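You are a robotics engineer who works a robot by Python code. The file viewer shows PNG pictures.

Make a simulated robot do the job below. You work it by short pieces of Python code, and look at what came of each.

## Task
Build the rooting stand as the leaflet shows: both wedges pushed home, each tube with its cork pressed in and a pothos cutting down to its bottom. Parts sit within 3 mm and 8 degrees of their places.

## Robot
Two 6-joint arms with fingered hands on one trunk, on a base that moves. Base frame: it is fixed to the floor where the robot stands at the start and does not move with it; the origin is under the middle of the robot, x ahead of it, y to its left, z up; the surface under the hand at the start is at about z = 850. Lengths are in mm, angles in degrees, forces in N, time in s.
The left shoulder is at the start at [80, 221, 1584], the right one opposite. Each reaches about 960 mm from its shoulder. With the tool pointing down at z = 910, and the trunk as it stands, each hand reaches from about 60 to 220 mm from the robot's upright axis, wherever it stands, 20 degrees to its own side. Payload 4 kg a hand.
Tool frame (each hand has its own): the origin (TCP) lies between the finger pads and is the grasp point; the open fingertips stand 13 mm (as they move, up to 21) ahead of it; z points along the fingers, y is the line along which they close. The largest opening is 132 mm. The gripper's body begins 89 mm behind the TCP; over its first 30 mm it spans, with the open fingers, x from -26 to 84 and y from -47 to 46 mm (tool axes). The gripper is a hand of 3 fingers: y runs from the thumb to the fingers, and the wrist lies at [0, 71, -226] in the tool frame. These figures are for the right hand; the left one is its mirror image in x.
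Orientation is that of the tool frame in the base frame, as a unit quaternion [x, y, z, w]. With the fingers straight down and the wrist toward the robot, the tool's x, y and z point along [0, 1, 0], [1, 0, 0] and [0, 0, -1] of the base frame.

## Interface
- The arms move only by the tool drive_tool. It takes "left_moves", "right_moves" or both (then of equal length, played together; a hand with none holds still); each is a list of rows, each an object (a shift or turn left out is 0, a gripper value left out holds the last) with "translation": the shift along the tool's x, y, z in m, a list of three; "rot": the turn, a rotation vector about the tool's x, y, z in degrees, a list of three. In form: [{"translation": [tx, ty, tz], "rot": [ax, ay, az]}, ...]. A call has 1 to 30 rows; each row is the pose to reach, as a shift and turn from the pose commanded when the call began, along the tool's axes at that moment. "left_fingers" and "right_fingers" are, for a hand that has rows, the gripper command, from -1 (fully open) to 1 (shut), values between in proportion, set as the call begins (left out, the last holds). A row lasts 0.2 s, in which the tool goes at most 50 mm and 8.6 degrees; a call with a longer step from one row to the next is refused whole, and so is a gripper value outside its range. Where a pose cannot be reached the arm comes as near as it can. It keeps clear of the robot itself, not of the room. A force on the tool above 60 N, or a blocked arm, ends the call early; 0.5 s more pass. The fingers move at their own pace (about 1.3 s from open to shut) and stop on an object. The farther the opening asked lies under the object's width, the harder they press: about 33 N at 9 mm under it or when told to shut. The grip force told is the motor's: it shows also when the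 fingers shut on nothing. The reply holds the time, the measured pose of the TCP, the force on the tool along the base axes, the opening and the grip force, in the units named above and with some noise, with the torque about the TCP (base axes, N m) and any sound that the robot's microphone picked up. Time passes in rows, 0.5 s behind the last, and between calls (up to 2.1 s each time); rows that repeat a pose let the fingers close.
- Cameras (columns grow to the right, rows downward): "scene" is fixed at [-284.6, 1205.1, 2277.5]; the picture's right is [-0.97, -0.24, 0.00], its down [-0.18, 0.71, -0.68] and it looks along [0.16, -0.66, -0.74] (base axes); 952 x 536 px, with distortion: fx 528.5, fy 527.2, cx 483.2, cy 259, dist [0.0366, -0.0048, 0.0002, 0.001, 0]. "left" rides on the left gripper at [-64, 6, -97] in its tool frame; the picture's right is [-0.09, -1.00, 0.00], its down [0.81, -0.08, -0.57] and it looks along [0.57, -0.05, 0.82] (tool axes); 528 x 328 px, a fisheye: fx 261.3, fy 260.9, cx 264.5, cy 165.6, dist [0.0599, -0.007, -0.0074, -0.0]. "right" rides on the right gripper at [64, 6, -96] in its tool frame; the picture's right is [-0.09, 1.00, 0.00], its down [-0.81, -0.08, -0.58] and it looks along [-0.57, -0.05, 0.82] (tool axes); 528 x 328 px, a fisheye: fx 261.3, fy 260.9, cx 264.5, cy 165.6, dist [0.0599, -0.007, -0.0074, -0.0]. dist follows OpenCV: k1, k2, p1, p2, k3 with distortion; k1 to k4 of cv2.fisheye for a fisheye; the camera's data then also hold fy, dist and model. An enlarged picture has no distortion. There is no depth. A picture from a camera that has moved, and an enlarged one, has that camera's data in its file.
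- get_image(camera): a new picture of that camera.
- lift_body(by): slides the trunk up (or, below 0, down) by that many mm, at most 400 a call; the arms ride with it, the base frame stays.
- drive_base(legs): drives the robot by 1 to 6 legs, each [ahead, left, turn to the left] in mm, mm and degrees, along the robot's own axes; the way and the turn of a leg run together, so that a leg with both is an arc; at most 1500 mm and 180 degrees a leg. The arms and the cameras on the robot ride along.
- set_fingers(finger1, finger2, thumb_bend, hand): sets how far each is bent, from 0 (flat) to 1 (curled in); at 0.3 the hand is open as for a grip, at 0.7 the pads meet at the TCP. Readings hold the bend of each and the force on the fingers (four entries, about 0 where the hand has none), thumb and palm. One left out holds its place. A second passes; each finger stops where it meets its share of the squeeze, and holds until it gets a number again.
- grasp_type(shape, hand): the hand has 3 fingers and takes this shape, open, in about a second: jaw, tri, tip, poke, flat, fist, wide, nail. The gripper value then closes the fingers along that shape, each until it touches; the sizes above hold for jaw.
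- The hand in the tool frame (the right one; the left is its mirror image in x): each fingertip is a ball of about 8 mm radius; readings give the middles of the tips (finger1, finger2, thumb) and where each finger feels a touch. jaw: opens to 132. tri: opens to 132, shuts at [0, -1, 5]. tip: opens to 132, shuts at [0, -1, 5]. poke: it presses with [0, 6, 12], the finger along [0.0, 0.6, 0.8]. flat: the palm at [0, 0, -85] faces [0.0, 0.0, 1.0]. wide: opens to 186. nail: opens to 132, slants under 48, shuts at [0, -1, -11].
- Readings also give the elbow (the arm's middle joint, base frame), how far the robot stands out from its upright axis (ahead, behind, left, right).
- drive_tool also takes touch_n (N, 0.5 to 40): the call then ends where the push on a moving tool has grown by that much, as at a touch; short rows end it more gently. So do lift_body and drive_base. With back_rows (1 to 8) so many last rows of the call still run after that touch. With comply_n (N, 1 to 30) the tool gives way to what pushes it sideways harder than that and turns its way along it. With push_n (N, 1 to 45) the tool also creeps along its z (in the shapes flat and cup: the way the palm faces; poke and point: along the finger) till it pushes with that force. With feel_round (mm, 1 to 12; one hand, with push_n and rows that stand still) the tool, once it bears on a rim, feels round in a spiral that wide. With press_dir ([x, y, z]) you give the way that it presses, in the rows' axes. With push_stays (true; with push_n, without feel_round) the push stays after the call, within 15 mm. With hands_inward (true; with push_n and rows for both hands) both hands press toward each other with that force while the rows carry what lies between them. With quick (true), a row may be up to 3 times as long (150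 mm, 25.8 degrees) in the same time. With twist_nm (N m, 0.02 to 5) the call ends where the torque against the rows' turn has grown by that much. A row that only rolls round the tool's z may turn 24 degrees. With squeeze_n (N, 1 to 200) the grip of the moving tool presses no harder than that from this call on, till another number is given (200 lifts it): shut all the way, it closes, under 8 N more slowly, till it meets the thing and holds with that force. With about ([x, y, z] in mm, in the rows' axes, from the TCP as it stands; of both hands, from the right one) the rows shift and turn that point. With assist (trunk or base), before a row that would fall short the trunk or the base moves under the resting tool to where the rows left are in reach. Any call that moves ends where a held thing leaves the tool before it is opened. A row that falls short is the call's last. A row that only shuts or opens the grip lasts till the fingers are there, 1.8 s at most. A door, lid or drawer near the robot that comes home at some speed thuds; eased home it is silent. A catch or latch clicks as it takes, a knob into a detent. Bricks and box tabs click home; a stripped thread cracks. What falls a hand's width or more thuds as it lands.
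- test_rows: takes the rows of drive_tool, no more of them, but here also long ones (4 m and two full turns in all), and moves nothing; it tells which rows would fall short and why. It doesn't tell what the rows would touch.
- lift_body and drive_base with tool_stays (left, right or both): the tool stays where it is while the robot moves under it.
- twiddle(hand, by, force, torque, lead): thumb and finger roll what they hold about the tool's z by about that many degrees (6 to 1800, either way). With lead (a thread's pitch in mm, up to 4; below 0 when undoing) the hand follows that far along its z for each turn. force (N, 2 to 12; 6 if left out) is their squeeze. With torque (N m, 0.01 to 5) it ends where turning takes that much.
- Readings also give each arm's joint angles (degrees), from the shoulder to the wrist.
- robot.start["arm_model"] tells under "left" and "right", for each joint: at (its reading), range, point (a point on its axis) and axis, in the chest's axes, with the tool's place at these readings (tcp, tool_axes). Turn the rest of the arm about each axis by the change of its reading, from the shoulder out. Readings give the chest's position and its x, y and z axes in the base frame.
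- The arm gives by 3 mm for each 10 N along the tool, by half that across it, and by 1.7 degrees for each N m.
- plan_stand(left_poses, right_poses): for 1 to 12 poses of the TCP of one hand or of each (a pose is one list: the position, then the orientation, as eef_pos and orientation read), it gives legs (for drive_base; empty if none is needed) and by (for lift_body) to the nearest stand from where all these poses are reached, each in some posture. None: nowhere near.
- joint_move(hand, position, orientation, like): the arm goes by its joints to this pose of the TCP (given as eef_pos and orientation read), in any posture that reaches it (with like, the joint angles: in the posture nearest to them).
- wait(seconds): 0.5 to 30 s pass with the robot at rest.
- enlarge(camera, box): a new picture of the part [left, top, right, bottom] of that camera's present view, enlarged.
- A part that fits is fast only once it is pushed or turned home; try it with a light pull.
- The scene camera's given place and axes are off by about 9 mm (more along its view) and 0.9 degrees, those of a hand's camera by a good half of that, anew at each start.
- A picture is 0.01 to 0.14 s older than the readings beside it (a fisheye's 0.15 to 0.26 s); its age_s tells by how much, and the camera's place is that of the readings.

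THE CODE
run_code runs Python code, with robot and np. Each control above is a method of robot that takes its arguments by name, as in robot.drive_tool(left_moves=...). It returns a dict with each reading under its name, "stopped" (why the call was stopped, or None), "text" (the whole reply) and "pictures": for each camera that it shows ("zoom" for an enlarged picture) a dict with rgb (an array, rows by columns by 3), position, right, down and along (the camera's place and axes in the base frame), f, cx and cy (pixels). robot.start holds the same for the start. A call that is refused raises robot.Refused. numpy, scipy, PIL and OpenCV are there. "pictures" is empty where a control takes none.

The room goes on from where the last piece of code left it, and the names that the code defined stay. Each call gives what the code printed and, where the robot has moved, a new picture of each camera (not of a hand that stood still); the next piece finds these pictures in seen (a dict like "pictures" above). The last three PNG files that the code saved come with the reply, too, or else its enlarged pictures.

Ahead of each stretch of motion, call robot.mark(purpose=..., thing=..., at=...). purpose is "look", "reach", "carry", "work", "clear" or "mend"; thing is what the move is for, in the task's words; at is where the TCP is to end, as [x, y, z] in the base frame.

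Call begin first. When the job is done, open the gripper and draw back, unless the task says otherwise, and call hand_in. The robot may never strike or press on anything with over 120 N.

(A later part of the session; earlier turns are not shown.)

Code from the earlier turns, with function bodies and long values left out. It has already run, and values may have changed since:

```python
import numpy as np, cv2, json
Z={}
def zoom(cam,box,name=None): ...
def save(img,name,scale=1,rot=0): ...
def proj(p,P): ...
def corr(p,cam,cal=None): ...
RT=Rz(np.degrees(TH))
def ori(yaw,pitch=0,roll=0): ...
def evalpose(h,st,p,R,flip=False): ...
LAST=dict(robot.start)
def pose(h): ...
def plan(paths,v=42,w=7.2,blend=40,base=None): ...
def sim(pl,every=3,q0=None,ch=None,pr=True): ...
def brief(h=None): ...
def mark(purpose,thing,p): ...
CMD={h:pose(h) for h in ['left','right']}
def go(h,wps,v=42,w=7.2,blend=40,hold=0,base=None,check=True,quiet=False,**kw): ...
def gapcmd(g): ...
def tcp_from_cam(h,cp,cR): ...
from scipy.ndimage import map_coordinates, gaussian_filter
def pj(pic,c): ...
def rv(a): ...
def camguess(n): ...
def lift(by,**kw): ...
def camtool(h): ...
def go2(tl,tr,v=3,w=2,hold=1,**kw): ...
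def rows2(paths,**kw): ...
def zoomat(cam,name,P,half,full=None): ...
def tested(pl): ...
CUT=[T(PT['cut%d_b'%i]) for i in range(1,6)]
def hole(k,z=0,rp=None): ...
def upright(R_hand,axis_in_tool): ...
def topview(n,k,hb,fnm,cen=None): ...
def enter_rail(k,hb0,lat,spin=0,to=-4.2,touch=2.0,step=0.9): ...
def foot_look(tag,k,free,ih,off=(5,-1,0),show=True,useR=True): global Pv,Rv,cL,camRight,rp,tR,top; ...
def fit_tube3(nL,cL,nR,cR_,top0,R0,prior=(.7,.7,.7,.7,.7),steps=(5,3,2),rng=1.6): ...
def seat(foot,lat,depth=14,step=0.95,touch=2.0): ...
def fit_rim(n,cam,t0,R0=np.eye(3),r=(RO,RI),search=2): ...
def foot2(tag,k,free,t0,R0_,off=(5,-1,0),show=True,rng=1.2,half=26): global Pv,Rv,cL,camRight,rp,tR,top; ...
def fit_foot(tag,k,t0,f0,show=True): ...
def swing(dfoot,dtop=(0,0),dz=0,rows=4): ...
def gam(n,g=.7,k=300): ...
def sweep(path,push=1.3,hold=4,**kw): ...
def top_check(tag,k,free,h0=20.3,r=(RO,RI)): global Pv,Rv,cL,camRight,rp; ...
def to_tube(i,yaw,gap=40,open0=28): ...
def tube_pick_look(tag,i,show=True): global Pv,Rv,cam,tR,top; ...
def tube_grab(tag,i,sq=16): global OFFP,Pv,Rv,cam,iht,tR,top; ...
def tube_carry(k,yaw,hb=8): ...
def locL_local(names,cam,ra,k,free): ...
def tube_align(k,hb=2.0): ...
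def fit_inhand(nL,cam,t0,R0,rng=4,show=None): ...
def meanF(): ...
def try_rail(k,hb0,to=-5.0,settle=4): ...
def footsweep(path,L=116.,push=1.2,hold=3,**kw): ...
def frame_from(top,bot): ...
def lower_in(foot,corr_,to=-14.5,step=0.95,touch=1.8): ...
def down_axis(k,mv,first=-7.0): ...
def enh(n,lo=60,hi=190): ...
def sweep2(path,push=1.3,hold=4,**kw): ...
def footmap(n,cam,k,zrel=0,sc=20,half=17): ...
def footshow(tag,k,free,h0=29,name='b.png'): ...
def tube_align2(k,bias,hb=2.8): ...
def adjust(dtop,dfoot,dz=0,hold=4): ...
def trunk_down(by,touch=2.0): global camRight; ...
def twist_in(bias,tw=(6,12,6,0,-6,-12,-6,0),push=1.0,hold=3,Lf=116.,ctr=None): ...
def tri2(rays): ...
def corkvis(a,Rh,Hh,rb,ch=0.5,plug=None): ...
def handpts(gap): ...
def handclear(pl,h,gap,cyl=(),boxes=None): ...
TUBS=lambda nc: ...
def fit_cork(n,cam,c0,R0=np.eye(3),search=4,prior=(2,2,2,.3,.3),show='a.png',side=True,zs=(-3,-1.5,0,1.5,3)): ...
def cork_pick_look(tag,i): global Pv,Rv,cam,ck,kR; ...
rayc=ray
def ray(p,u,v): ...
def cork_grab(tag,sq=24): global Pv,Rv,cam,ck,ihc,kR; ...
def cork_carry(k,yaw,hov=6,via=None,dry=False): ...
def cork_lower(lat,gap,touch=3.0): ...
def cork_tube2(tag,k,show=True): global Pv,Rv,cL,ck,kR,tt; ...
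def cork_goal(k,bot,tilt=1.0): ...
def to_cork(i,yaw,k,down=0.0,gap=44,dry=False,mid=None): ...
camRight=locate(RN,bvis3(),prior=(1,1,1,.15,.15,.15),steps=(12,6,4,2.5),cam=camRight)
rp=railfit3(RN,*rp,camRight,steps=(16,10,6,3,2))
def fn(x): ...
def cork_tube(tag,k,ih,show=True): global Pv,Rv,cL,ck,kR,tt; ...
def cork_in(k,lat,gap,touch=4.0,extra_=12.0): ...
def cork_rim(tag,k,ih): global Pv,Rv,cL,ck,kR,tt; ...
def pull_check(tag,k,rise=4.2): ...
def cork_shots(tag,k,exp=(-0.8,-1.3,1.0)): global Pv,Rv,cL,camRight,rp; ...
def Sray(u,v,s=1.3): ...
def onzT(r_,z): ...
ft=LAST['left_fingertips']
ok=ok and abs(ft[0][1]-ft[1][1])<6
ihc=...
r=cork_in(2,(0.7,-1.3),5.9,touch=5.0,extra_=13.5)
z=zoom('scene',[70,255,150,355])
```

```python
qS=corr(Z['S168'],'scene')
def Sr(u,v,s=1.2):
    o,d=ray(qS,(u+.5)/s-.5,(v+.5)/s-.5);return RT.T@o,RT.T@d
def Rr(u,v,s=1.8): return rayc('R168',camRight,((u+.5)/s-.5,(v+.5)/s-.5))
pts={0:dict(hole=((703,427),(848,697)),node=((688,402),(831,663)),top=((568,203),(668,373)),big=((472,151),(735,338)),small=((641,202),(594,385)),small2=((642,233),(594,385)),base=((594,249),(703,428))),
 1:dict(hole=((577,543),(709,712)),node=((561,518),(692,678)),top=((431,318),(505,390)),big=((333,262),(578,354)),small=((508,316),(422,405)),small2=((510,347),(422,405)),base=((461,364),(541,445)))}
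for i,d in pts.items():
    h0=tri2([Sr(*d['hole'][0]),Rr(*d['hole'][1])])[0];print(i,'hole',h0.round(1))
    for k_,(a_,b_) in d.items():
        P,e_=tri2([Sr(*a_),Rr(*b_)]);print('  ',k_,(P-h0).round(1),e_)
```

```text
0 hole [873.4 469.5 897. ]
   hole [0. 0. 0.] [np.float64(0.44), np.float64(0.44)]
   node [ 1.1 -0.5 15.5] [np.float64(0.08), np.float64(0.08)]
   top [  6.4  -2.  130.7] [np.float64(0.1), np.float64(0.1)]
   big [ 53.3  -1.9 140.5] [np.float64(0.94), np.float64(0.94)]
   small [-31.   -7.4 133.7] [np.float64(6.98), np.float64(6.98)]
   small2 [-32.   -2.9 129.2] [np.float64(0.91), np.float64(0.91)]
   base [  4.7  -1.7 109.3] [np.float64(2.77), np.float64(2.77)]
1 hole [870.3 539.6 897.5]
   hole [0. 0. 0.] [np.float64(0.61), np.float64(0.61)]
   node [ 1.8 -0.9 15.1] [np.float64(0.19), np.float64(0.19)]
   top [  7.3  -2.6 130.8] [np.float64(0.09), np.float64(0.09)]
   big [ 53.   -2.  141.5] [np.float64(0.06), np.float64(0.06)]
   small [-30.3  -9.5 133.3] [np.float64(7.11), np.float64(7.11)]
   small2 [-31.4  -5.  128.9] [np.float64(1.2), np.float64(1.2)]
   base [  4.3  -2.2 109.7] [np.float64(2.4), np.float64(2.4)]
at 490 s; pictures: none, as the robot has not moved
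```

```python
for zc in (1280,1340,1400):
  for yaw in (82,92,102):
    print('trunk',zc,'yaw',yaw)
    for nm,p in [('c4',(868,748,982)),('c0',(878,467,982)),('k-2 hi',(583,-129,1112)),('k-2 lo',(583,-129,1003)),('k2 lo',(583,96,1003))]:
        print('   ',nm,evalpose('left',(137,218,0,zc),np.array(p,float),ori(yaw,90 if nm[0]=='k' else 87)))
print(robot.start['arm_model']['left'] if False else '', LAST['stands out'])
```

```text
trunk 1280 yaw 82
    c4 m  23 D 664 q[ 43  37  58  88 -92   7] el[ 397  613 1003] wr[647 849 994]
    c0 m  48 D 545 q[ 16  14  94  79 -66  22] el[333 474 926] wr[657 568 994]
    k-2 hi m  34 D 517 q[-72  24 100 -39 -41 121] el[269 263 952] wr[ 361  -28 1112]
    k-2 lo m  29 D 562 q[-72  18  90 -56 -30 142] el[258 294 936] wr[ 361  -28 1003]
    k2 lo m  21 D 397 q[-58 -13 125 -25 -25 113] el[187 478 906] wr[ 361  197 1003]
trunk 1280 yaw 92
    c4 m  34 D 631 q[ 42  30  70  86 -80  12] el[375 583 974] wr[632 811 994]
    c0 m  48 D 526 q[ 12  10  98  72 -54  28] el[314 460 919] wr[642 530 994]
    k-2 hi m  32 D 549 q[-75  28  93 -55 -47 135] el[266 236 968] wr[ 347  -66 1112]
    k-2 lo m  16 D 591 q[-75  23  82 -71 -40 156] el[259 262 951] wr[ 347  -66 1003]
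    k2 lo m  25 D 416 q[-64  -9 122 -51 -34 136] el[204 456 904] wr[ 347  159 1003]
trunk 1280 yaw 102
    c4 m  46 D 603 q[ 39  24  79  82 -68  17] el[358 556 954] wr[625 770 994]
    c0 m  45 D 514 q[  7   8 101  61 -41  36] el[302 449 915] wr[635 489 994]
    k-2 hi m  26 D 584 q[-77  33  84 -68 -54 146] el[266 206 989] wr[ 340 -107 1112]
    k-2 lo m   6 D 625 q[-77  29  72 -80 -50 165] el[261 227 973] wr[ 340 -107 1003]
    k2 lo m  25 D 442 q[-68  -3 116 -65 -45 147] el[218 424 904] wr[ 340  118 1003]
trunk 1340 yaw 82
    c4 m  23 D 692 q[ 43  38  45  87 -91  -5] el[ 403  619 1071] wr[647 849 994]
    c0 m  50 D 579 q[ 16  13  85  84 -65  12] el[327 472 983] wr[657 568 994]
    k-2 hi m  34 D 540 q[-72  20  95 -47 -34 131] el[ 262  283 1001] wr[ 361  -28 1112]
    k-2 lo m  10 D 594 q[-72  17  81 -73 -25 161] el[256 300 993] wr[ 361  -28 1003]
    k2 lo m  30 D 441 q[-58 -15 117 -41 -16 130] el[181 488 968] wr[ 361  197 1003]
trunk 1340 yaw 92
    c4 m  35 D 660 q[ 42  30  59  88 -80   2] el[ 377  584 1035] wr[632 811 994]
    c0 m  56 D 561 q[ 12   9  90  79 -51  16] el[306 458 976] wr[642 530 994]
    k-2 hi m  26 D 570 q[-75  25  88 -63 -42 146] el[ 262  253 1016] wr[ 347  -66 1112]
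    k-2 lo m   0 D 622 q[-75  22  73 -83 -37 171] el[ 258  266 1009] wr[ 347  -66 1003]
    k2 lo m  18 D 459 q[-64 -11 113 -66 -29 153] el[198 467 965] wr[ 347  159 1003]
trunk 1340 yaw 102
    c4 m  47 D 633 q[ 39  24  69  86 -67   6] el[ 357  555 1013] wr[625 770 994]
    c0 m  54 D 550 q[  7   7  93  73 -37  22] el[294 448 973] wr[635 489 994]
    k-2 hi m  16 D 604 q[-77  31  78 -74 -51 156] el[ 263  220 1037] wr[ 340 -107 1112]
    k-2 lo m  -6 D 654 q[-77  29  62 -89 -49 178] el[ 261  227 1032] wr[ 340 -107 1003]
    k2 lo m  11 D 482 q[-68  -5 108 -75 -42 161] el[213 436 964] wr[ 340  118 1003]
trunk 1400 yaw 82
    c4 far 724
    c0 m  50 D 617 q[ 16  13  74  88 -64   1] el[ 330  473 1045] wr[657 568 994]
    k-2 hi m  26 D 568 q[-72  18  88 -59 -29 145] el[ 258  296 1055] wr[ 361  -28 1112]
    k-2 lo m  -2 D 630 q[ -72   18   70  -95  -24 -174] el[ 258  296 1054] wr[ 361  -28 1003]
    k2 lo m   3 D 488 q[-58 -15 107 -78 -10 168] el[ 181  489 1028] wr[ 361  197 1003]
trunk 1400 yaw 92
    c4 m  35 D 694 q[ 42  33  44  90 -79 -11] el[ 389  596 1108] wr[632 811 994]
    c0 m  64 D 600 q[ 12   9  80  88 -50   3] el[ 308  459 1037] wr[642 530 994]
    k-2 hi m  13 D 597 q[-75  23  80 -73 -39 159] el[ 259  264 1070] wr[ 347  -66 1112]
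    k-2 lo m   0 D 656 q[ -75   24   61  -97  -37 -171] el[ 260  259 1072] wr[ 347  -66 1003]
    k2 lo m  -2 D 504 q[-64 -11 103 -84 -26 174] el[ 198  468 1025] wr[ 347  159 1003]
trunk 1400 yaw 102
    c4 m  48 D 668 q[ 39  26  56  91 -67  -6] el[ 365  562 1079] wr[625 770 994]
    c0 m  64 D 589 q[  7   7  82  86 -35   5] el[ 295  448 1033] wr[635 489 994]
    k-2 hi m   4 D 630 q[-77  29  70 -81 -50 167] el[ 261  228 1092] wr[ 340 -107 1112]
    k-2 lo m   5 D 686 q[ -77   32   48  -99  -50 -166] el[ 264  214 1102] wr[ 340 -107 1003]
    k2 lo m  -3 D 526 q[-68  -6  98 -86 -40 176] el[ 213  437 1024] wr[ 340  118 1003]
 [535.0, 290.0, 320.0, 296.0]
at 490 s; pictures: none, as the robot has not moved
```

```python
print(CMD['right'][0],pose('right')[0],camRight[0]);brief('right')
for zc in (1450,1280):
  for u in (-20,30,66):
    for pit in (-115,-125):
        print(zc,u,pit,evalpose('right',(137,218,0,zc),np.array([490,u,895.]),ori(-90,pit)))
# table front edge from the right picture
f=robot.get_image(camera='right')['pictures']['right'];Z['R169']=zoom('right',[180,150,300,270]);save(Z['R169'],'a.png')
print(CMD['left'][0],pose('left')[0])
```

```text
[482.4   66.44 945.9 ] [482.87  66.05 946.6 ] [ 386.28   66.95 1012.94]
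right t489.5 p [482.87  66.05 946.6 ] y [-0. -1.  0.] z [ 1.   -0.   -0.06] F [-0.61 -0.53 -0.1 ] gap 35.1 gf 0.0 q [  1.7 -45.3 106.2 115.9 -47.4 -35.8]
1450 -20 -115 m   6 D 659 q[  54  -19   60   98 -108  -63] el[ 161   66 1083] wr[278 -91 800]
1450 -20 -125 m   2 D 695 q[  46  -10   43  103 -113  -79] el[ 192   18 1075] wr[297 -91 766]
1450 30 -115 m  20 D 655 q[ 30 -23  62 115 -94 -70] el[ 117   52 1089] wr[278 -41 800]
1450 30 -125 m  12 D 691 q[  24  -14   45  120 -102  -84] el[ 164   19 1077] wr[297 -41 766]
1450 66 -115 m  25 D 654 q[  1 -24  62 138 -80 -81] el[  95    0 1092] wr[278  -5 800]
1450 66 -125 m  21 D 690 q[  1 -15  46 139 -93 -92] el[ 153   -2 1078] wr[297  -5 766]
1280 -20 -115 m  12 D 493 q[  53  -37  106  106 -102  -35] el[ 95 154 958] wr[278 -91 800]
1280 -20 -125 m  12 D 529 q[  46  -33   98  113 -102  -46] el[ 93 120 944] wr[297 -91 766]
1280 30 -115 m  24 D 486 q[ 30 -42 107 114 -83 -45] el[ 21 107 974] wr[278 -41 800]
1280 30 -125 m  29 D 523 q[ 24 -37  99 122 -86 -58] el[ 35  75 956] wr[297 -41 766]
1280 66 -115 m  23 D 485 q[  1 -43 108 131 -61 -61] el[-16   2 979] wr[278  -5 800]
1280 66 -125 m  28 D 522 q[  1 -38  99 136 -70 -71] el[ 13   0 959] wr[297  -5 766]
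[585.16  91.08 984.88] [582.83  90.89 984.4 ]
at 490 s; pictures: a.png
```

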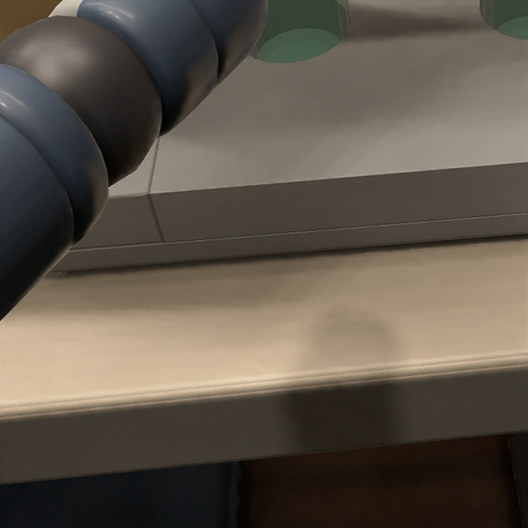

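```python
o,d=rayc('R169',camRight,(264,386));print('table edge',o+d*(850-o[2])/d[2])
o,d=rayc('R169',camRight,(264,250));print('base front foot',o+d*(850-o[2])/d[2])
p0,R0=CMD['left'];pa=p0+[0,0,13.5]
RC=ori(92,87);preC=np.array([775,747,992.])
WL=[(p0+[0,0,32],R0,12),(np.array([625,260,1035.]),ori(98,22),120),(np.array([725,640,1010.]),ori(93,78),80),(preC,RC)]
RW=ori(-90,-122);pW=np.array([478,66,890.]);WR=[(pW,RW)]
pl=plan({'left':WL,'right':WR},base={'left':(pa,R0),'right':CMD['right']});q_=sim(pl,3)
print(handclear(pl,'left',30,TUBS(3)))
print(tested(plan({'left':WL,'right':WR},base=CMD)))
```

```text
table edge [499.94  99.56 850.  ]
base front foot [532.19 101.59 850.  ]
l 0 [ 586   93 1014] q [-37  16 104  26 -88 144] m26 e0.0 dq4 el [ 322  353 1101] wr [ 573  163 1239]
l 3 [ 612  204 1029] q [-27   5 119  24 -89 128] m25 e0.0 dq6 el [ 276  404 1082] wr [ 545  266 1247]
l 6 [ 642  323 1031] q [-11  -6 127  30 -82 103] m19 e0.0 dq9 el [ 211  437 1074] wr [ 516  379 1223]
l 9 [ 673  441 1023] q [ 12 -12 124  47 -74  68] m23 e0.0 dq12 el [ 173  430 1076] wr [ 497  496 1171]
l 12 [ 704  559 1015] q [ 32  -7 109  68 -76  34] m38 e0.0 dq11 el [ 204  433 1075] wr [ 493  616 1106]
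l 15 [ 742  675 1004] q [ 44   7  81  83 -82   6] m33 e0.0 dq10 el [ 272  497 1084] wr [ 516  735 1040]
l 18 [775 747 992] q [ 48  22  54  89 -86 -11] m29 e0.0 dq4 el [ 330  569 1119] wr [ 547  810 1004]
left rows 19 min margin 19.4 max step 12.3
r 0 [482  66 945] q [  0 -44 105 118 -46 -37] m21 e0.0 dq1 el [ -24   -6 1156] wr [257  -4 957]
r 3 [482  66 935] q [  0 -42  98 125 -52 -49] m24 e0.0 dq3 el [  -9   -5 1144] wr [256  -4 924]
r 6 [481  66 926] q [  0 -38  90 131 -59 -59] m28 e0.0 dq3 el [  12   -4 1131] wr [258  -4 890]
r 9 [480  66 916] q [  0 -33  80 135 -66 -68] m28 e0.0 dq3 el [  37   -3 1116] wr [262  -4 856]
r 12 [479  66 906] q [  1 -28  70 138 -75 -76] m26 e0.0 dq3 el [  68   -3 1102] wr [270  -4 823]
r 15 [479  66 896] q [  1 -22  58 139 -84 -84] m24 e0.0 dq4 el [ 107   -3 1089] wr [279  -5 791]
r 18 [478  66 890] q [  1 -17  49 139 -90 -90] m24 e0.0 dq1 el [ 139   -3 1081] wr [287  -5 770]
right rows 19 min margin 21.5 max step 4.6
[ 18  23  41  50  78 111 142 170 199 230 264 299 336 373 411 449 487 513 524]
True
at 490 s; pictures: scene
```

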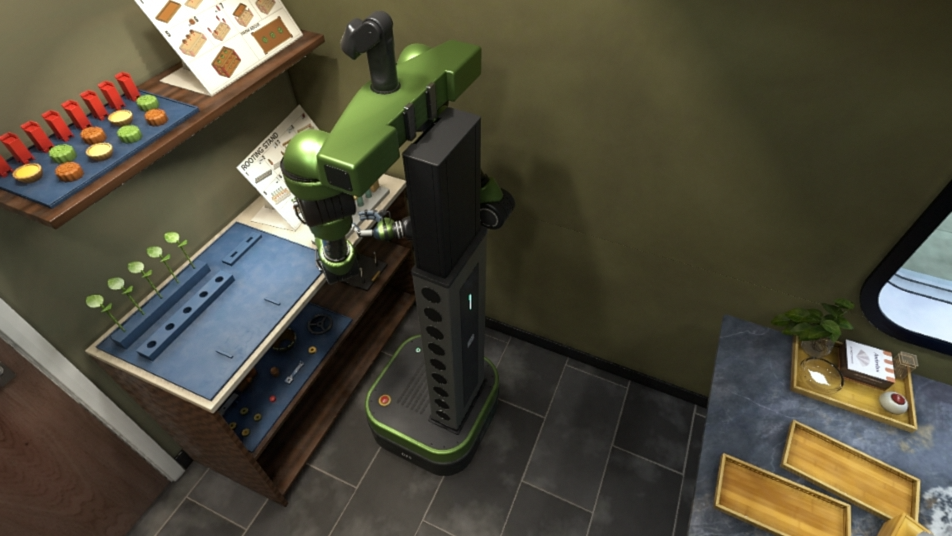

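```python
p0,R0=CMD['left'];rows2({'left':[(p0+[0,0,-1.6],R0),(p0+[0,0,-2.2],R0)]})
mark('clear','cork 5',pa);p1=CMD['left'][0]
r=rows2({'left':[(p1,R0),(p1+[0,0,4],R0),(pa,R0)]},left_fingers=gapcmd(29.5))
mark('reach','pothos cutting 1',preC)
r=go2(WL,WR,v=42,w=7.2,hold=0,left_fingers=gapcmd(26),right_fingers=gapcmd(110))
lift(-170,tool_stays='both')
Z['L170']=zoom('left',[170,20,360,300]);save(Z['L170'],'a.png',1.4)
```

```text
left t497.1 p [769.76 746.37 987.6 ] y [-0.04  1.   -0.01] z [ 1.    0.04 -0.05] F [0.  0.  0.7] gap 26.9 gf 0.1 q [ 48.5  20.3  56.7  89.1 -85.9 -10.9]
right t497.1 p [478.81  67.47 889.9 ] y [ 0. -1.  0.] z [0.84 0.   0.54] F [-0.18  0.88  0.5 ] gap 110.4 gf 0.1 q [  1.6 -17.1  48.5 138.6 -91.4 -90. ]
left t500.2 p [769.72 747.08 988.  ] y [-0.04  1.   -0.01] z [ 1.    0.04 -0.05] F [0.8  0.06 0.4 ] gap 26.9 gf 0.1 q [ 48.5  18.1  88.6  87.2 -86.9  18.9]
right t500.2 p [478.59  67.53 891.4 ] y [ 0. -1.  0.] z [0.84 0.   0.54] F [-0.27 -0.67  0.  ] gap 110.4 gf 0.2 q [  1.7 -39.5 100.7 135.  -69.4 -69.4]
[ 136.92  219.49 1281.7 ] [-533.0, 307.0]
at 500 s; pictures: scene, right, left, a.png
```

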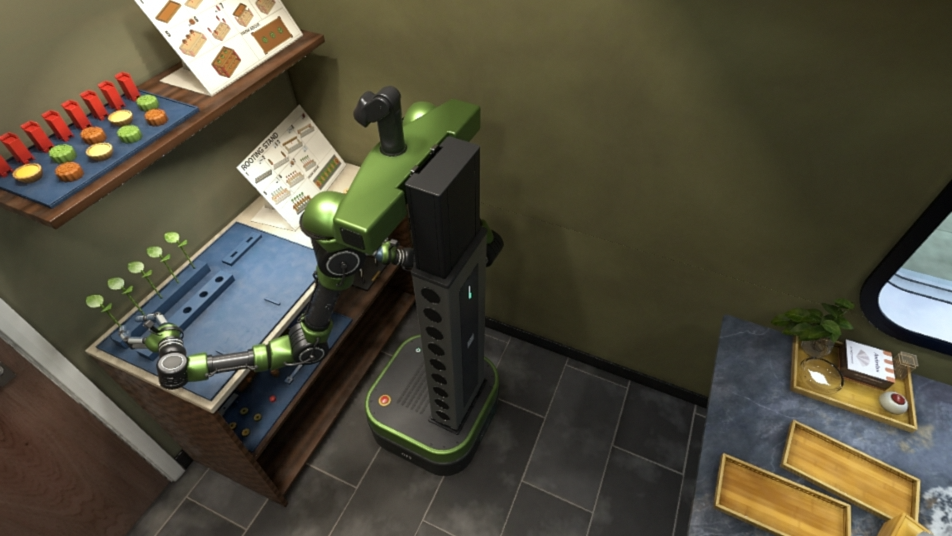

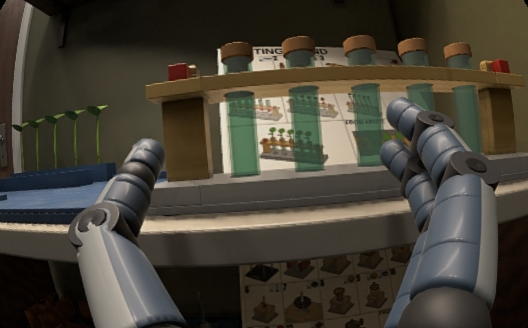

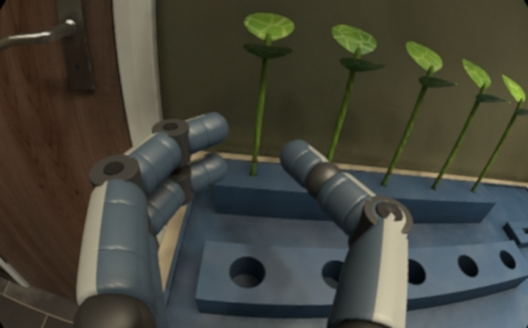

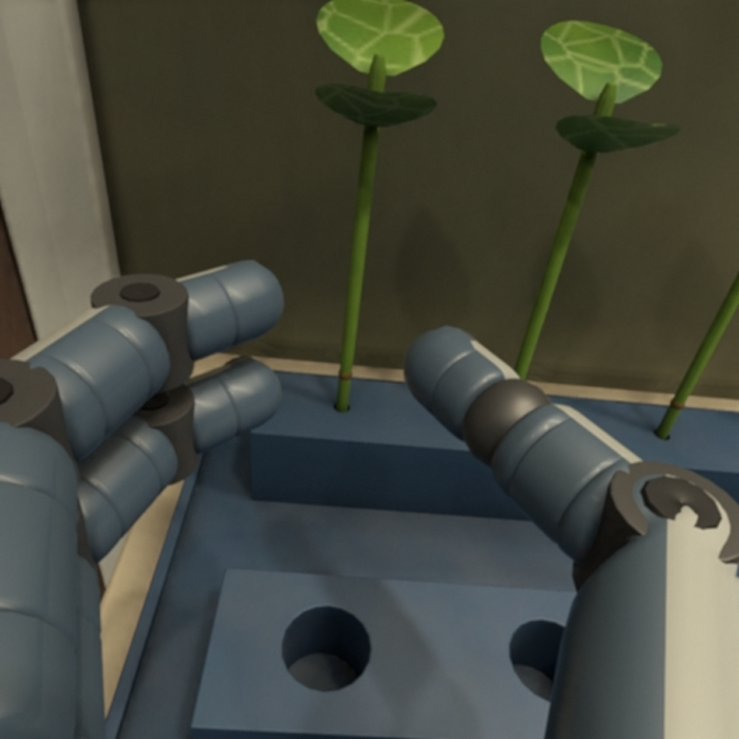

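```python
Z['L170a']=zoom('left',[225,5,315,95]);Z['L170b']=zoom('left',[215,110,305,200]);Z['S170']=zoom('scene',[75,285,145,350])
save(Z['L170a'],'a.png',1.3);save(Z['L170b'],'b.png',1.3);save(Z['S170'],'c.png',1.0)
cam=camguess('L170a');Pv,Rv=tcp_from_cam('left',*cam);print(cam[0],Pv,CMD['left'][0]-Pv)
print(pj(Z['L170b'],(CUT[4][None]-cam[0])@cam[1])*1.3)
```

```text
[ 669.29  747.91 1062.88] [771.1  749.73 986.94] [ 3.9  -2.73  5.06]
[[293.71 506.04]]
at 500 s; pictures: a.png, b.png, c.png
```

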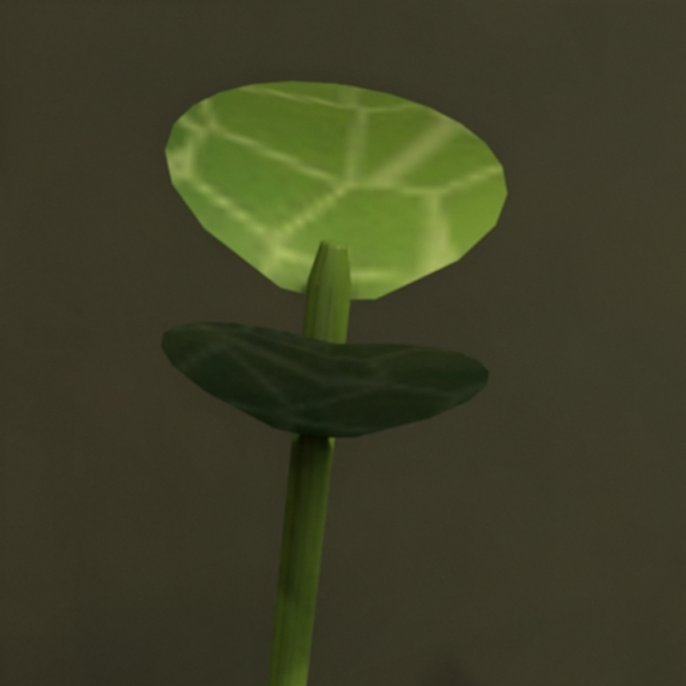

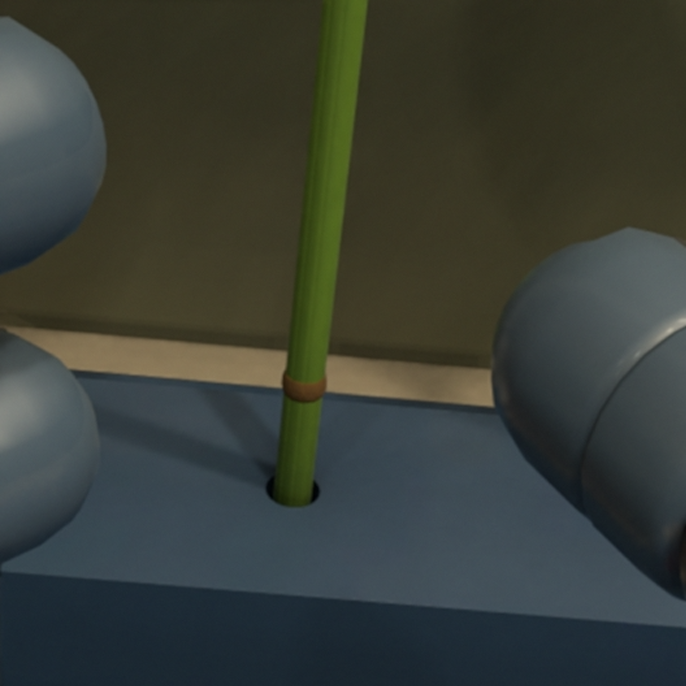

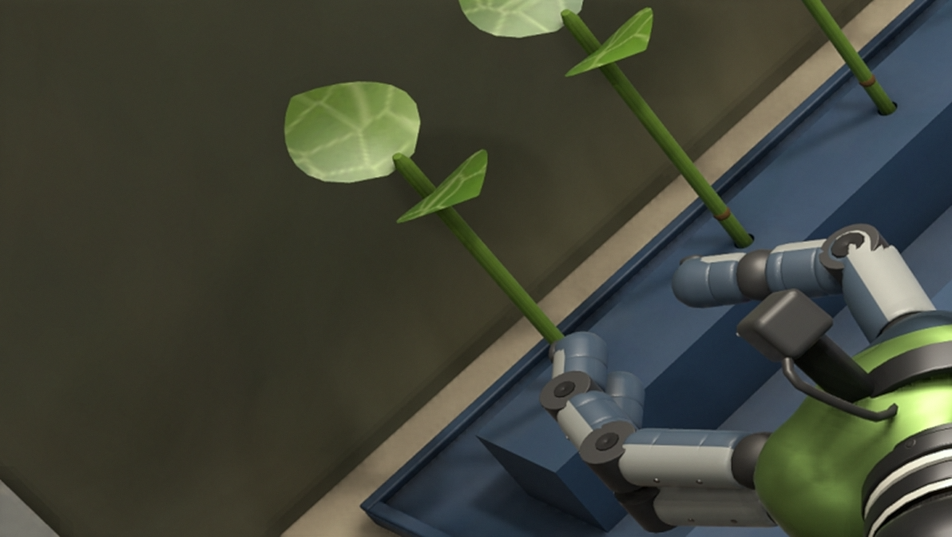

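```python
def SrN(n,u,v,s):
    o,d=ray(corr(Z[n],'scene'),(u+.5)/s-.5,(v+.5)/s-.5);return RT.T@o,RT.T@d
def LrN(n,cam,u,v,s): return rayc(n,cam,((u+.5)/s-.5,(v+.5)/s-.5))
for nm,a_,b_ in [('hole',SrN('S168b',661,489,1.2),LrN('L170b',cam,293,490,1.3)),('node',SrN('S168b',644,470,1.2),LrN('L170b',cam,304,385,1.3)),('top',SrN('S170',397,154,1.0),LrN('L170a',cam,335,243,1.3)),('base',SrN('S170',441,207,1.0),LrN('L170a',cam,314,436,1.3))]:
    P,e_=tri2([a_,b_]);print(nm,P.round(1),e_,'dist from cam',np.linalg.norm(P-cam[0]).round(1))
# stem width
def stem_edges(n,rows,uc,half=40,s=1):
    im=Z[n]['rgb'].astype(float);gch=gaussian_filter(im[...,1]-0.5*(im[...,0]+im[...,2]),0.8);out=[]
    for v,u in zip(rows,uc):
        a,b=int(u-half),int(u+half);pr=gch[v-1:v+2,a:b].mean(0);g=np.gradient(pr);i,j=g.argmax(),g.argmin()
        def sub(i,g): return i+0.5*(g[i-1]-g[i+1])/(g[i-1]-2*g[i]+g[i+1])
        out.append((v,a+sub(i,g),a+sub(j,g)))
    return np.array(out)
E=stem_edges('L170b',[20,60,100,140,180,220,260,330,350],np.interp([20,60,100,140,180,220,260,330,350],[0,377],[266,225]),30);print((E[:,2]-E[:,1]).round(1),Z['L170b']['f'])
```

```text
hole [861.9 750.1 900.1] [np.float64(0.54), np.float64(0.54)] dist from cam 252.2
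node [860.9 750.4 917.5] [np.float64(0.97), np.float64(0.97)] dist from cam 240.6
top [ 869.1  749.5 1030.4] [np.float64(0.18), np.float64(0.18)] dist from cam 202.5
base [ 856.2  751.3 1012.8] [np.float64(1.88), np.float64(1.88)] dist from cam 193.5
[33.4 33.  32.5 31.9 31.5 30.7 29.5 28.4 28.2] 1501.9
at 500 s; pictures: none, as the robot has not moved
```

```python
p0,R0=CMD['left'];d=np.array([862.1,749.8,985.7])-Pv;g=p0+d;print(d)
mark('reach','pothos cutting 1',CUT[4]+[0,0,86])
r=go('left',[(g,R0)],v=26,hold=4,quiet=True);brief('left')
def cut_shots(tag,i=None):
    global cam,Pv,Rv
    Z['L%sa'%tag]=zoom('left',[190,20,330,160]);Z['L%sb'%tag]=zoom('left',[200,130,310,290]);cam=camguess('L%sa'%tag);Pv,Rv=tcp_from_cam('left',*cam)
    if i is not None: zoomat('scene','S'+tag,CUT[i]+[0,0,85],(40,30))
cut_shots('171',4);save(Z['L171a'],'a.png',1.3);save(Z['L171b'],'b.png',1.3);save(Z['S171'],'c.png',1.0);print(Pv,LAST['left_fingertips'])
```

```text
[91.    0.07 -1.24]
left t502.2 p [859.15 746.24 986.2 ] y [-0.04  1.   -0.01] z [ 1.    0.04 -0.05] F [0.16 0.24 0.2 ] gap 26.9 gf 0.0 q [ 41.5  28.4  72.5  86.2 -79.7  13.5]
[861.2  749.12 984.26] [[-12.0, 21.3, 5.8], [11.6, 21.5, 5.1], [0.8, -22.0, 4.0]]
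at 502 s; pictures: scene, left, a.png, b.png, c.png
```

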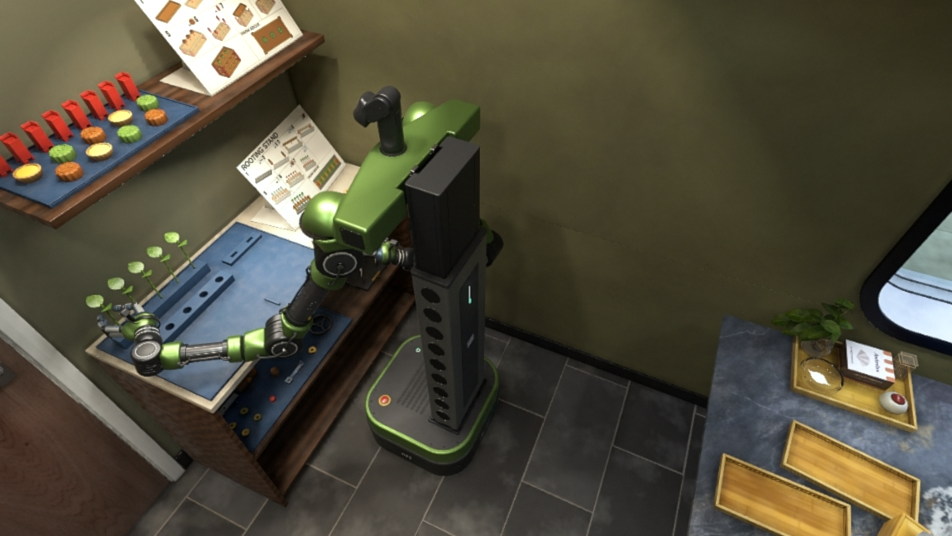

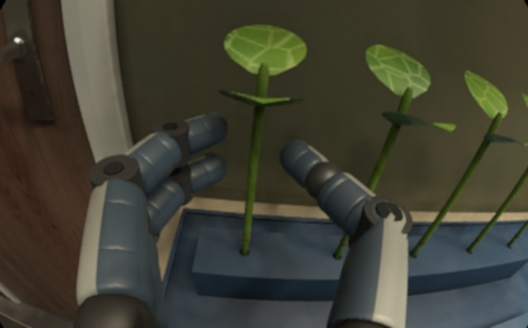

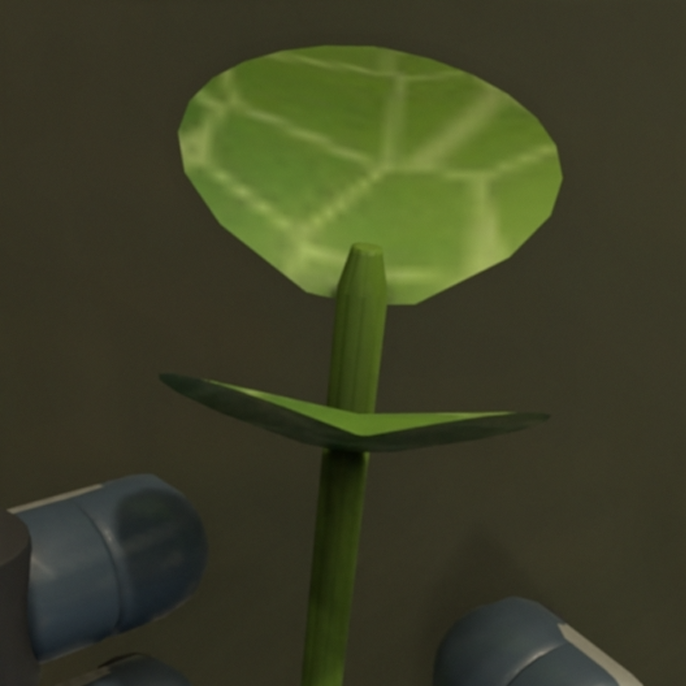

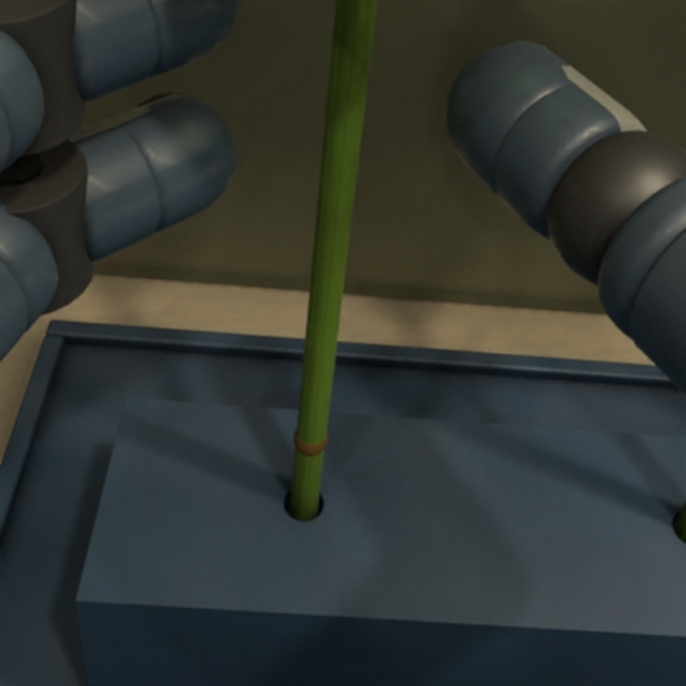

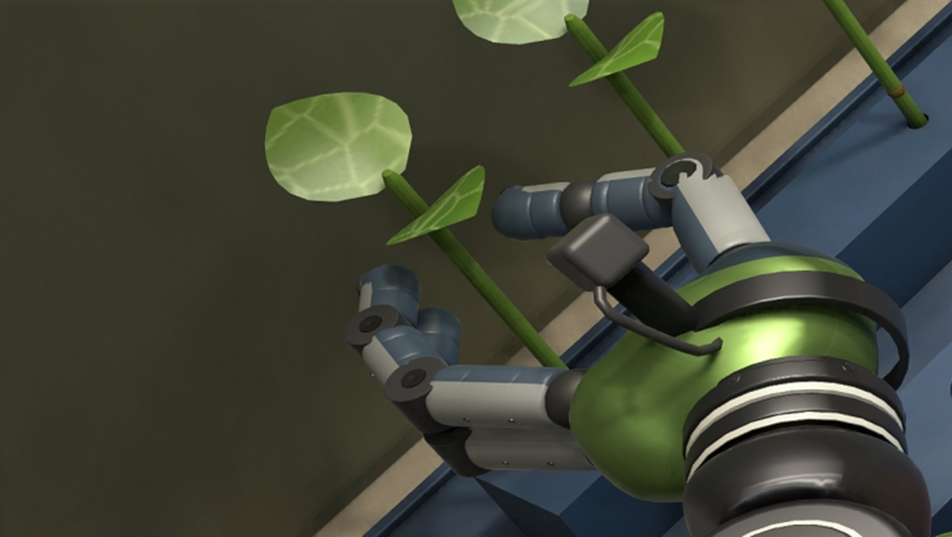

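```python
def stem_from_rays(rt,rh,vec):
    (o,a),(_,b)=rt,rh;A=np.stack([a,-b],1);s,res,_,_=np.linalg.lstsq(A,vec,rcond=None);return o+a*s[0],o+b*s[1]
vec=np.array([7.2,-0.6,130.4])
tp_,hl_=stem_from_rays(LrN('L171a',cam,367,248,1.3),LrN('L171b',cam,304,504,1.3),vec);print(tp_,hl_,tp_-hl_)
def in_tool(P): return Rv.T@(P-Pv)
a_,b_=in_tool(tp_),in_tool(hl_);s=-a_[0]/(b_[0]-a_[0]);print('top',a_.round(1),'hole',b_.round(1),'at x=0',(a_+s*(b_-a_)).round(2),'dir',((b_-a_)/np.linalg.norm(b_-a_)).round(4))
cam0=camguess('L170a')
for nm,r0,r1 in [('top',LrN('L170a',cam0,335,245,1.3),LrN('L171a',cam,367,248,1.3)),('hole',LrN('L170b',cam0,293,490,1.3),LrN('L171b',cam,304,504,1.3)),('node',LrN('L170b',cam0,304,385,1.3),LrN('L171b',cam,311,441,1.3))]:
    P,e_=tri2([r0,r1]);print(nm,P.round(1),e_,in_tool(P).round(1))
# check with the scene camera: thumb ball and upper finger ball against the stem
th=Pv+Rv@np.array(LAST['left_fingertips'][2]);f1=Pv+Rv@np.array(LAST['left_fingertips'][0])
qq=corr(Z['S171'],'scene');uv=proj(qq,np.array([tp_,hl_,th,f1])@RT.T);print(uv.round(1))
```

```text
[ 870.88  748.7  1028.55] [863.69 748.59 898.15] [  7.19   0.12 130.4 ]
top [-44.7  -1.2   7.5] hole [85.9  0.1  6.6] at x=0 [ 0.   -0.77  7.2 ] dir [ 1.    0.01 -0.01]
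top [ 860.5  749.1 1031.5] [np.float64(0.49), np.float64(0.49)] [-47.2  -0.4  -2.9]
hole [862.1 749.2 900.6] [np.float64(0.64), np.float64(0.64)] [83.5  0.8  5. ]
node [863.4 749.2 916.7] [np.float64(0.68), np.float64(0.68)] [67.4  0.6  5.4]
[[387.7 170.8]
 [599.3 411.4]
 [524.1 213.1]
 [389.5 285.9]]
at 502 s; pictures: none, as the robot has not moved
```

```python
p0,R0=CMD['left'];g=p0+R0@np.array([0,-0.2,1.8])
r=rows2({'left':[(g,R0)]*2})
r=rows2({'left':[(g,R0)]*6},left_fingers=gapcmd(0.8),squeeze_n=8);brief('left');print(LAST['left_fingertips'],LAST['left_finger forces'],LAST.get('left_touch'))
cut_shots('172',4);save(Z['L172a'],'a.png',1.3);save(Z['L172b'],'b.png',1.3);save(Z['S172'],'c.png',1.0)
```

```text
left t505.1 p [861.17 746.34 986.2 ] y [-0.04  1.   -0.01] z [ 1.    0.04 -0.05] F [-0.7  -1.06 -0.4 ] gap 3.2 gf 7.9 q [ 41.3  28.6  72.2  86.2 -79.6  13.4]
[[-12.5, 7.5, 5.1], [11.8, 8.0, 5.1], [0.1, -10.0, 3.0]] [3.4, 3.0, 0.1, 0.1, 6.1, 0.1] [[-11.5, 1.3, 6.1], [11.7, 1.9, 6.5], [-0.6, -3.4, 5.0]]
at 505 s; pictures: scene, left, a.png, b.png, c.png
```

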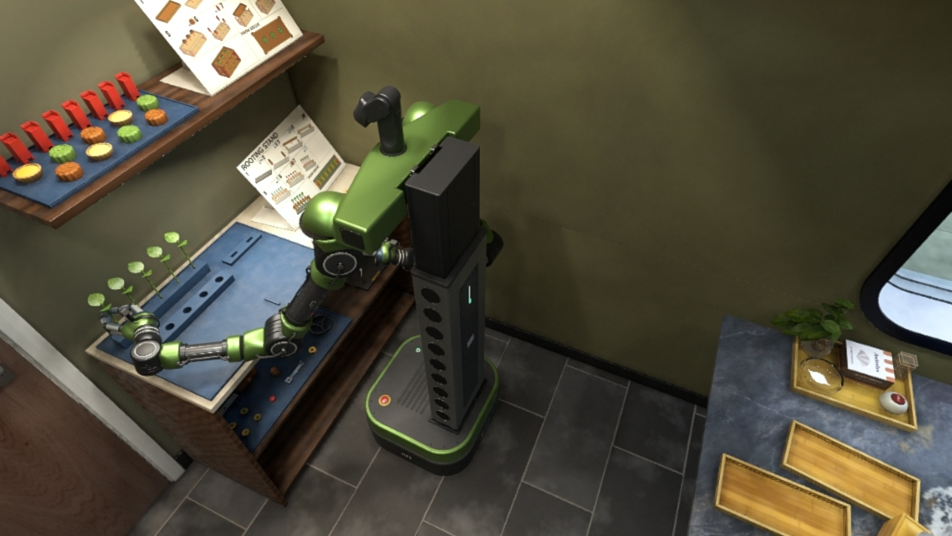

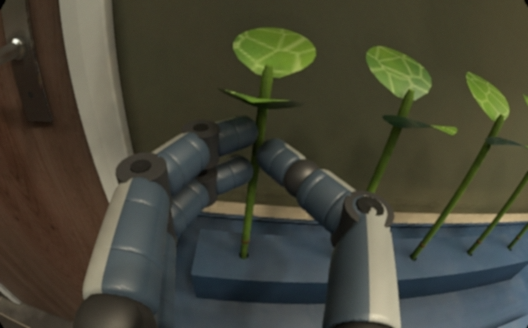

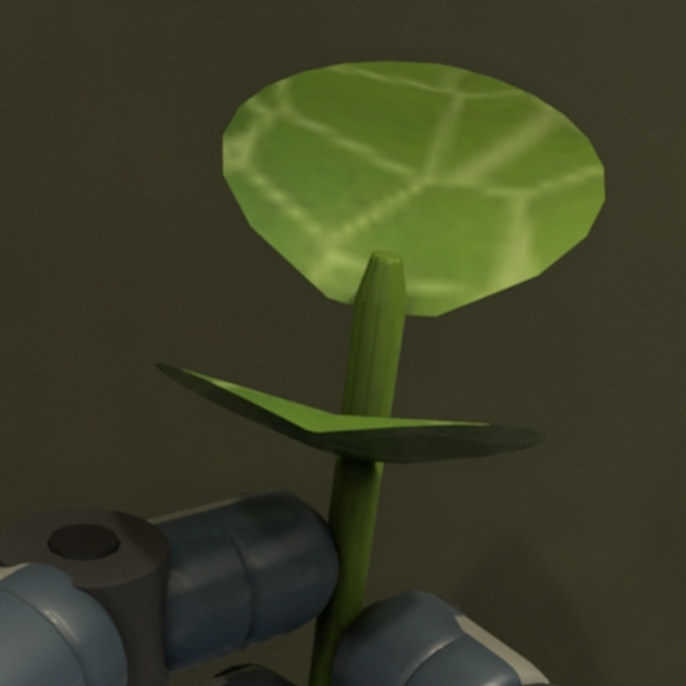

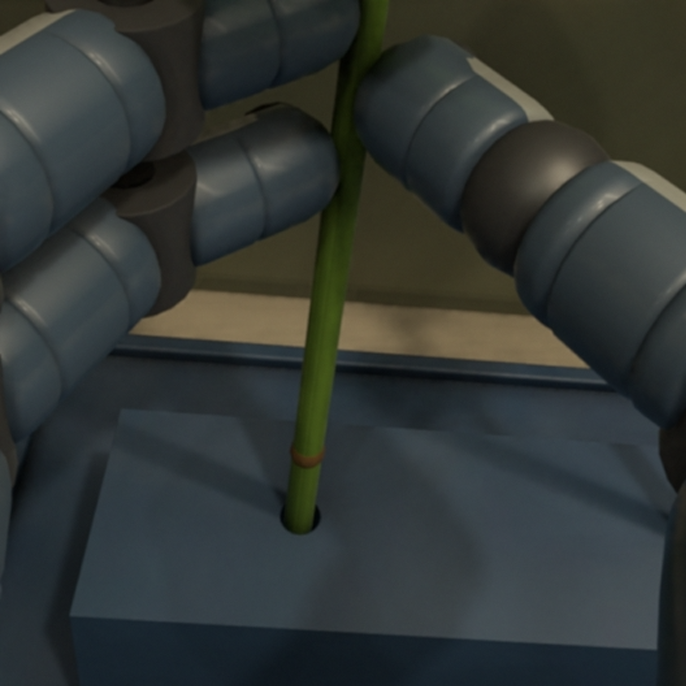

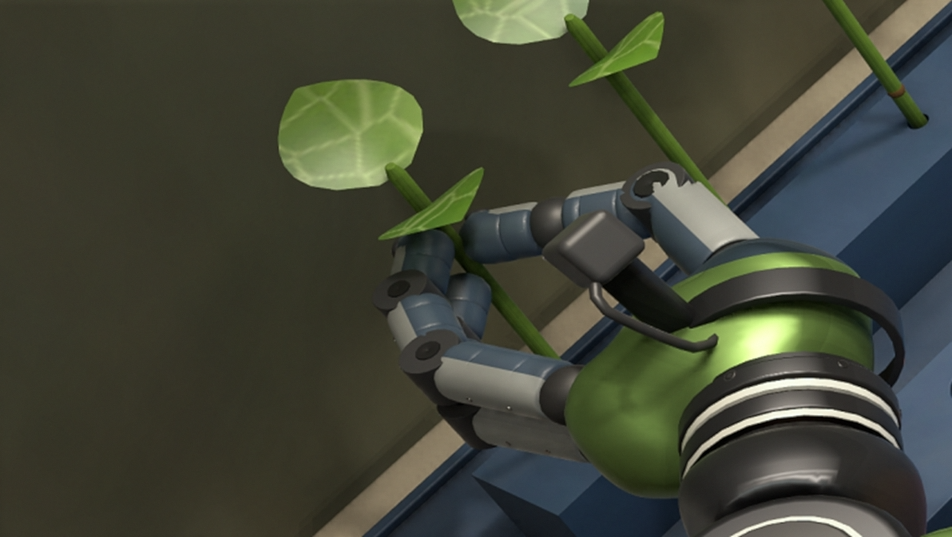

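```python
CAMT,CAMR=camtool('left');CAMTOOL=(CAMT,CAMR)
def Lt(n,u,v,s): return rayc(n,CAMTOOL,((u+.5)/s-.5,(v+.5)/s-.5))
def onzt(r_,z): o,d=r_;return o+d*(z-o[2])/d[2]
for tag,tpv,apex,zs in [('171',(367,248),(362,434),7.2),('172',(386,256),(315,431),5.8)]:
    t_=onzt(Lt('L%sa'%tag,*tpv,1.3),zs);s_=onzt(Lt('L%sa'%tag,*apex,1.3),zs-37.5);print(tag,'top',t_.round(1),'small tip',s_.round(1),'yaw',np.degrees(np.arctan2(-(s_[1]-t_[1]),37.5)).round(1))
tp_,hl_=stem_from_rays(Lt('L172a',386,256,1.3),Lt('L172b',301,518,1.3),np.array([-130.6,-2,0.9]));print(tp_.round(1),hl_.round(1))
E=stem_edges('L172b',np.arange(190,395,25),np.interp(np.arange(190,395,25),[190,395],[256,232]),26);print(E.round(1))
P=np.array([onzt(Lt('L172b',(e[1]+e[2])/2,e[0],1.0),5.8) for e in E]);print(P.round(2))
```

```text
171 top [-44.8  -1.2   7.2] small tip [-41.3  -1.  -30.3] yaw -0.4
172 top [-44.6  -3.    5.8] small tip [-41.8   2.3 -31.7] yaw -8.0
[-44.9  -3.    4.5] [85.7  0.5  3.6]
[[190.  246.3 270.6]
 [215.  241.7 266.6]
 [240.  238.4 262.7]
 [265.  235.4 258.9]
 [290.  232.  255.9]
 [315.  228.9 251.9]
 [340.  225.7 248.6]
 [365.  222.9 245.1]
 [390.  219.8 241.7]]
[[25.73 -1.18  5.8 ]
 [31.96 -0.83  5.8 ]
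 [38.49 -0.58  5.8 ]
 [45.35 -0.36  5.8 ]
 [52.57 -0.17  5.8 ]
 [60.19  0.1   5.8 ]
 [68.22  0.32  5.8 ]
 [76.71  0.53  5.8 ]
 [85.7   0.78  5.8 ]]
at 505 s; pictures: none, as the robot has not moved
```

```python
CKZ=31.1
def cut_carry(k,yaw,tipT,axT,hov=11,dry=False,offs=(2,-1,4)):
    Rh=upright(ori(yaw,90),-axT);ph=hole(k,CKZ+hov,rp)-Rh@tipT+np.array(offs,float);p0,R0=CMD['left'];upv=-(R0@axT)
    WL=[(p0+upv*54,R0,9),(np.array([p0[0]-62,p0[1]-14,1085.]),R0,45),(np.array([655,min(330,p0[1]-150),1132.]),Rh,140),(ph+[4,50,9],Rh,30),(ph,Rh)]
    pl=plan({'left':WL},base=CMD)
    tips=np.array([p+R@tipT for p,R in zip(pl['left'][2],pl['left'][3])]);print('tip path',np.round(tips[:6]).astype(int).tolist(),'...',np.round(tips[-5:]).astype(int).tolist(),len(tips))
    ok=tested(pl)
    if dry or not ok: sim(pl,2);print(ok);return
    mark('carry','pothos cutting',ph);r=go('left',WL,hold=5,quiet=True);brief('left');return r
axT=np.array([1,0.024,-0.007]);axT/=np.linalg.norm(axT);tipT=np.array([0,-1.3,5.6])+axT*125.5
cut_carry(-2,93,tipT,axT,dry=True)
```

```text
tip path [[867, 748, 881], [868, 747, 917], [834, 740, 941], [803, 721, 959], [786, 683, 965], [772, 643, 970]] ... [[604, -7, 1006], [597, -49, 1006], [591, -91, 1003], [588, -119, 999], [587, -130, 997]] 26
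left hand would fall short: row 13, 14, 15, 16, 17 (row 13: joint 3 at its end (1 is at the shoulder); short by 22.0 mm and 0.0 degrees; another posture of the arm reaches the last pose; with assist the robot looks for a place from which the rows are in reach)
left fingertips at the last pose, as now bent (base frame): [[548.0, -235.0, 1136.0], [548.0, -235.0, 1112.0], [544.0, -252.0, 1124.0]]
l 0 [ 869  747 1007] q [ 41  31  72  85 -80  15] m35 e0.0 dq2 el [382 586 980] wr [ 641  809 1019]
l 2 [ 836  739 1066] q [ 42  28  86  84 -82  27] m32 e0.0 dq10 el [367 582 969] wr [ 608  802 1078]
l 4 [ 787  682 1091] q [ 41  19 105  82 -82  37] m32 e0.0 dq8 el [330 544 940] wr [ 559  744 1101]
l 6 [ 757  603 1100] q [ 35  10 120  78 -78  43] m27 e0.0 dq6 el [294 498 919] wr [ 529  665 1107]
l 8 [ 728  524 1109] q [ 27   1 132  71 -72  47] m15 e0.0 dq5 el [253 461 908] wr [ 499  585 1113]
l 10 [ 698  446 1118] q [ 14  -6 141  61 -64  53] m6 e0.0 dq6 el [209 439 905] wr [ 470  506 1120]
l 12 [ 672  366 1126] q [ -4 -11 146  43 -54  62] m0 e0.0 dq9 el [177 442 906] wr [ 443  425 1124]
l 14 [ 650  284 1130] q [-25 -11 147  17 -47  79] m0 e0.0 dq13 el [182 453 906] wr [ 421  343 1127]
l 16 [ 633  202 1132] q [-43  -6 142  -8 -46  96] m4 e0.0 dq11 el [213 439 905] wr [ 404  261 1128]
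l 18 [ 619  119 1131] q [-56   2 134 -26 -48 108] m13 e0.0 dq7 el [241 396 909] wr [ 390  177 1128]
l 20 [ 605   35 1131] q [-65  11 122 -38 -49 117] m24 e0.0 dq5 el [258 342 921] wr [ 376   94 1128]
l 22 [ 591  -48 1131] q [-71  20 109 -48 -49 126] m36 e0.0 dq7 el [266 285 943] wr [ 362   11 1128]
l 24 [ 583 -118 1124] q [-74  28  94 -56 -47 135] m32 e0.0 dq6 el [269 238 969] wr [ 354  -59 1121]
l 25 [ 582 -129 1122] q [-75  29  92 -57 -46 137] m32 e0.0 dq2 el [269 230 974] wr [ 353  -71 1119]
left rows 26 min margin -0.4 max step 13.8
False
at 505 s; pictures: scene
```

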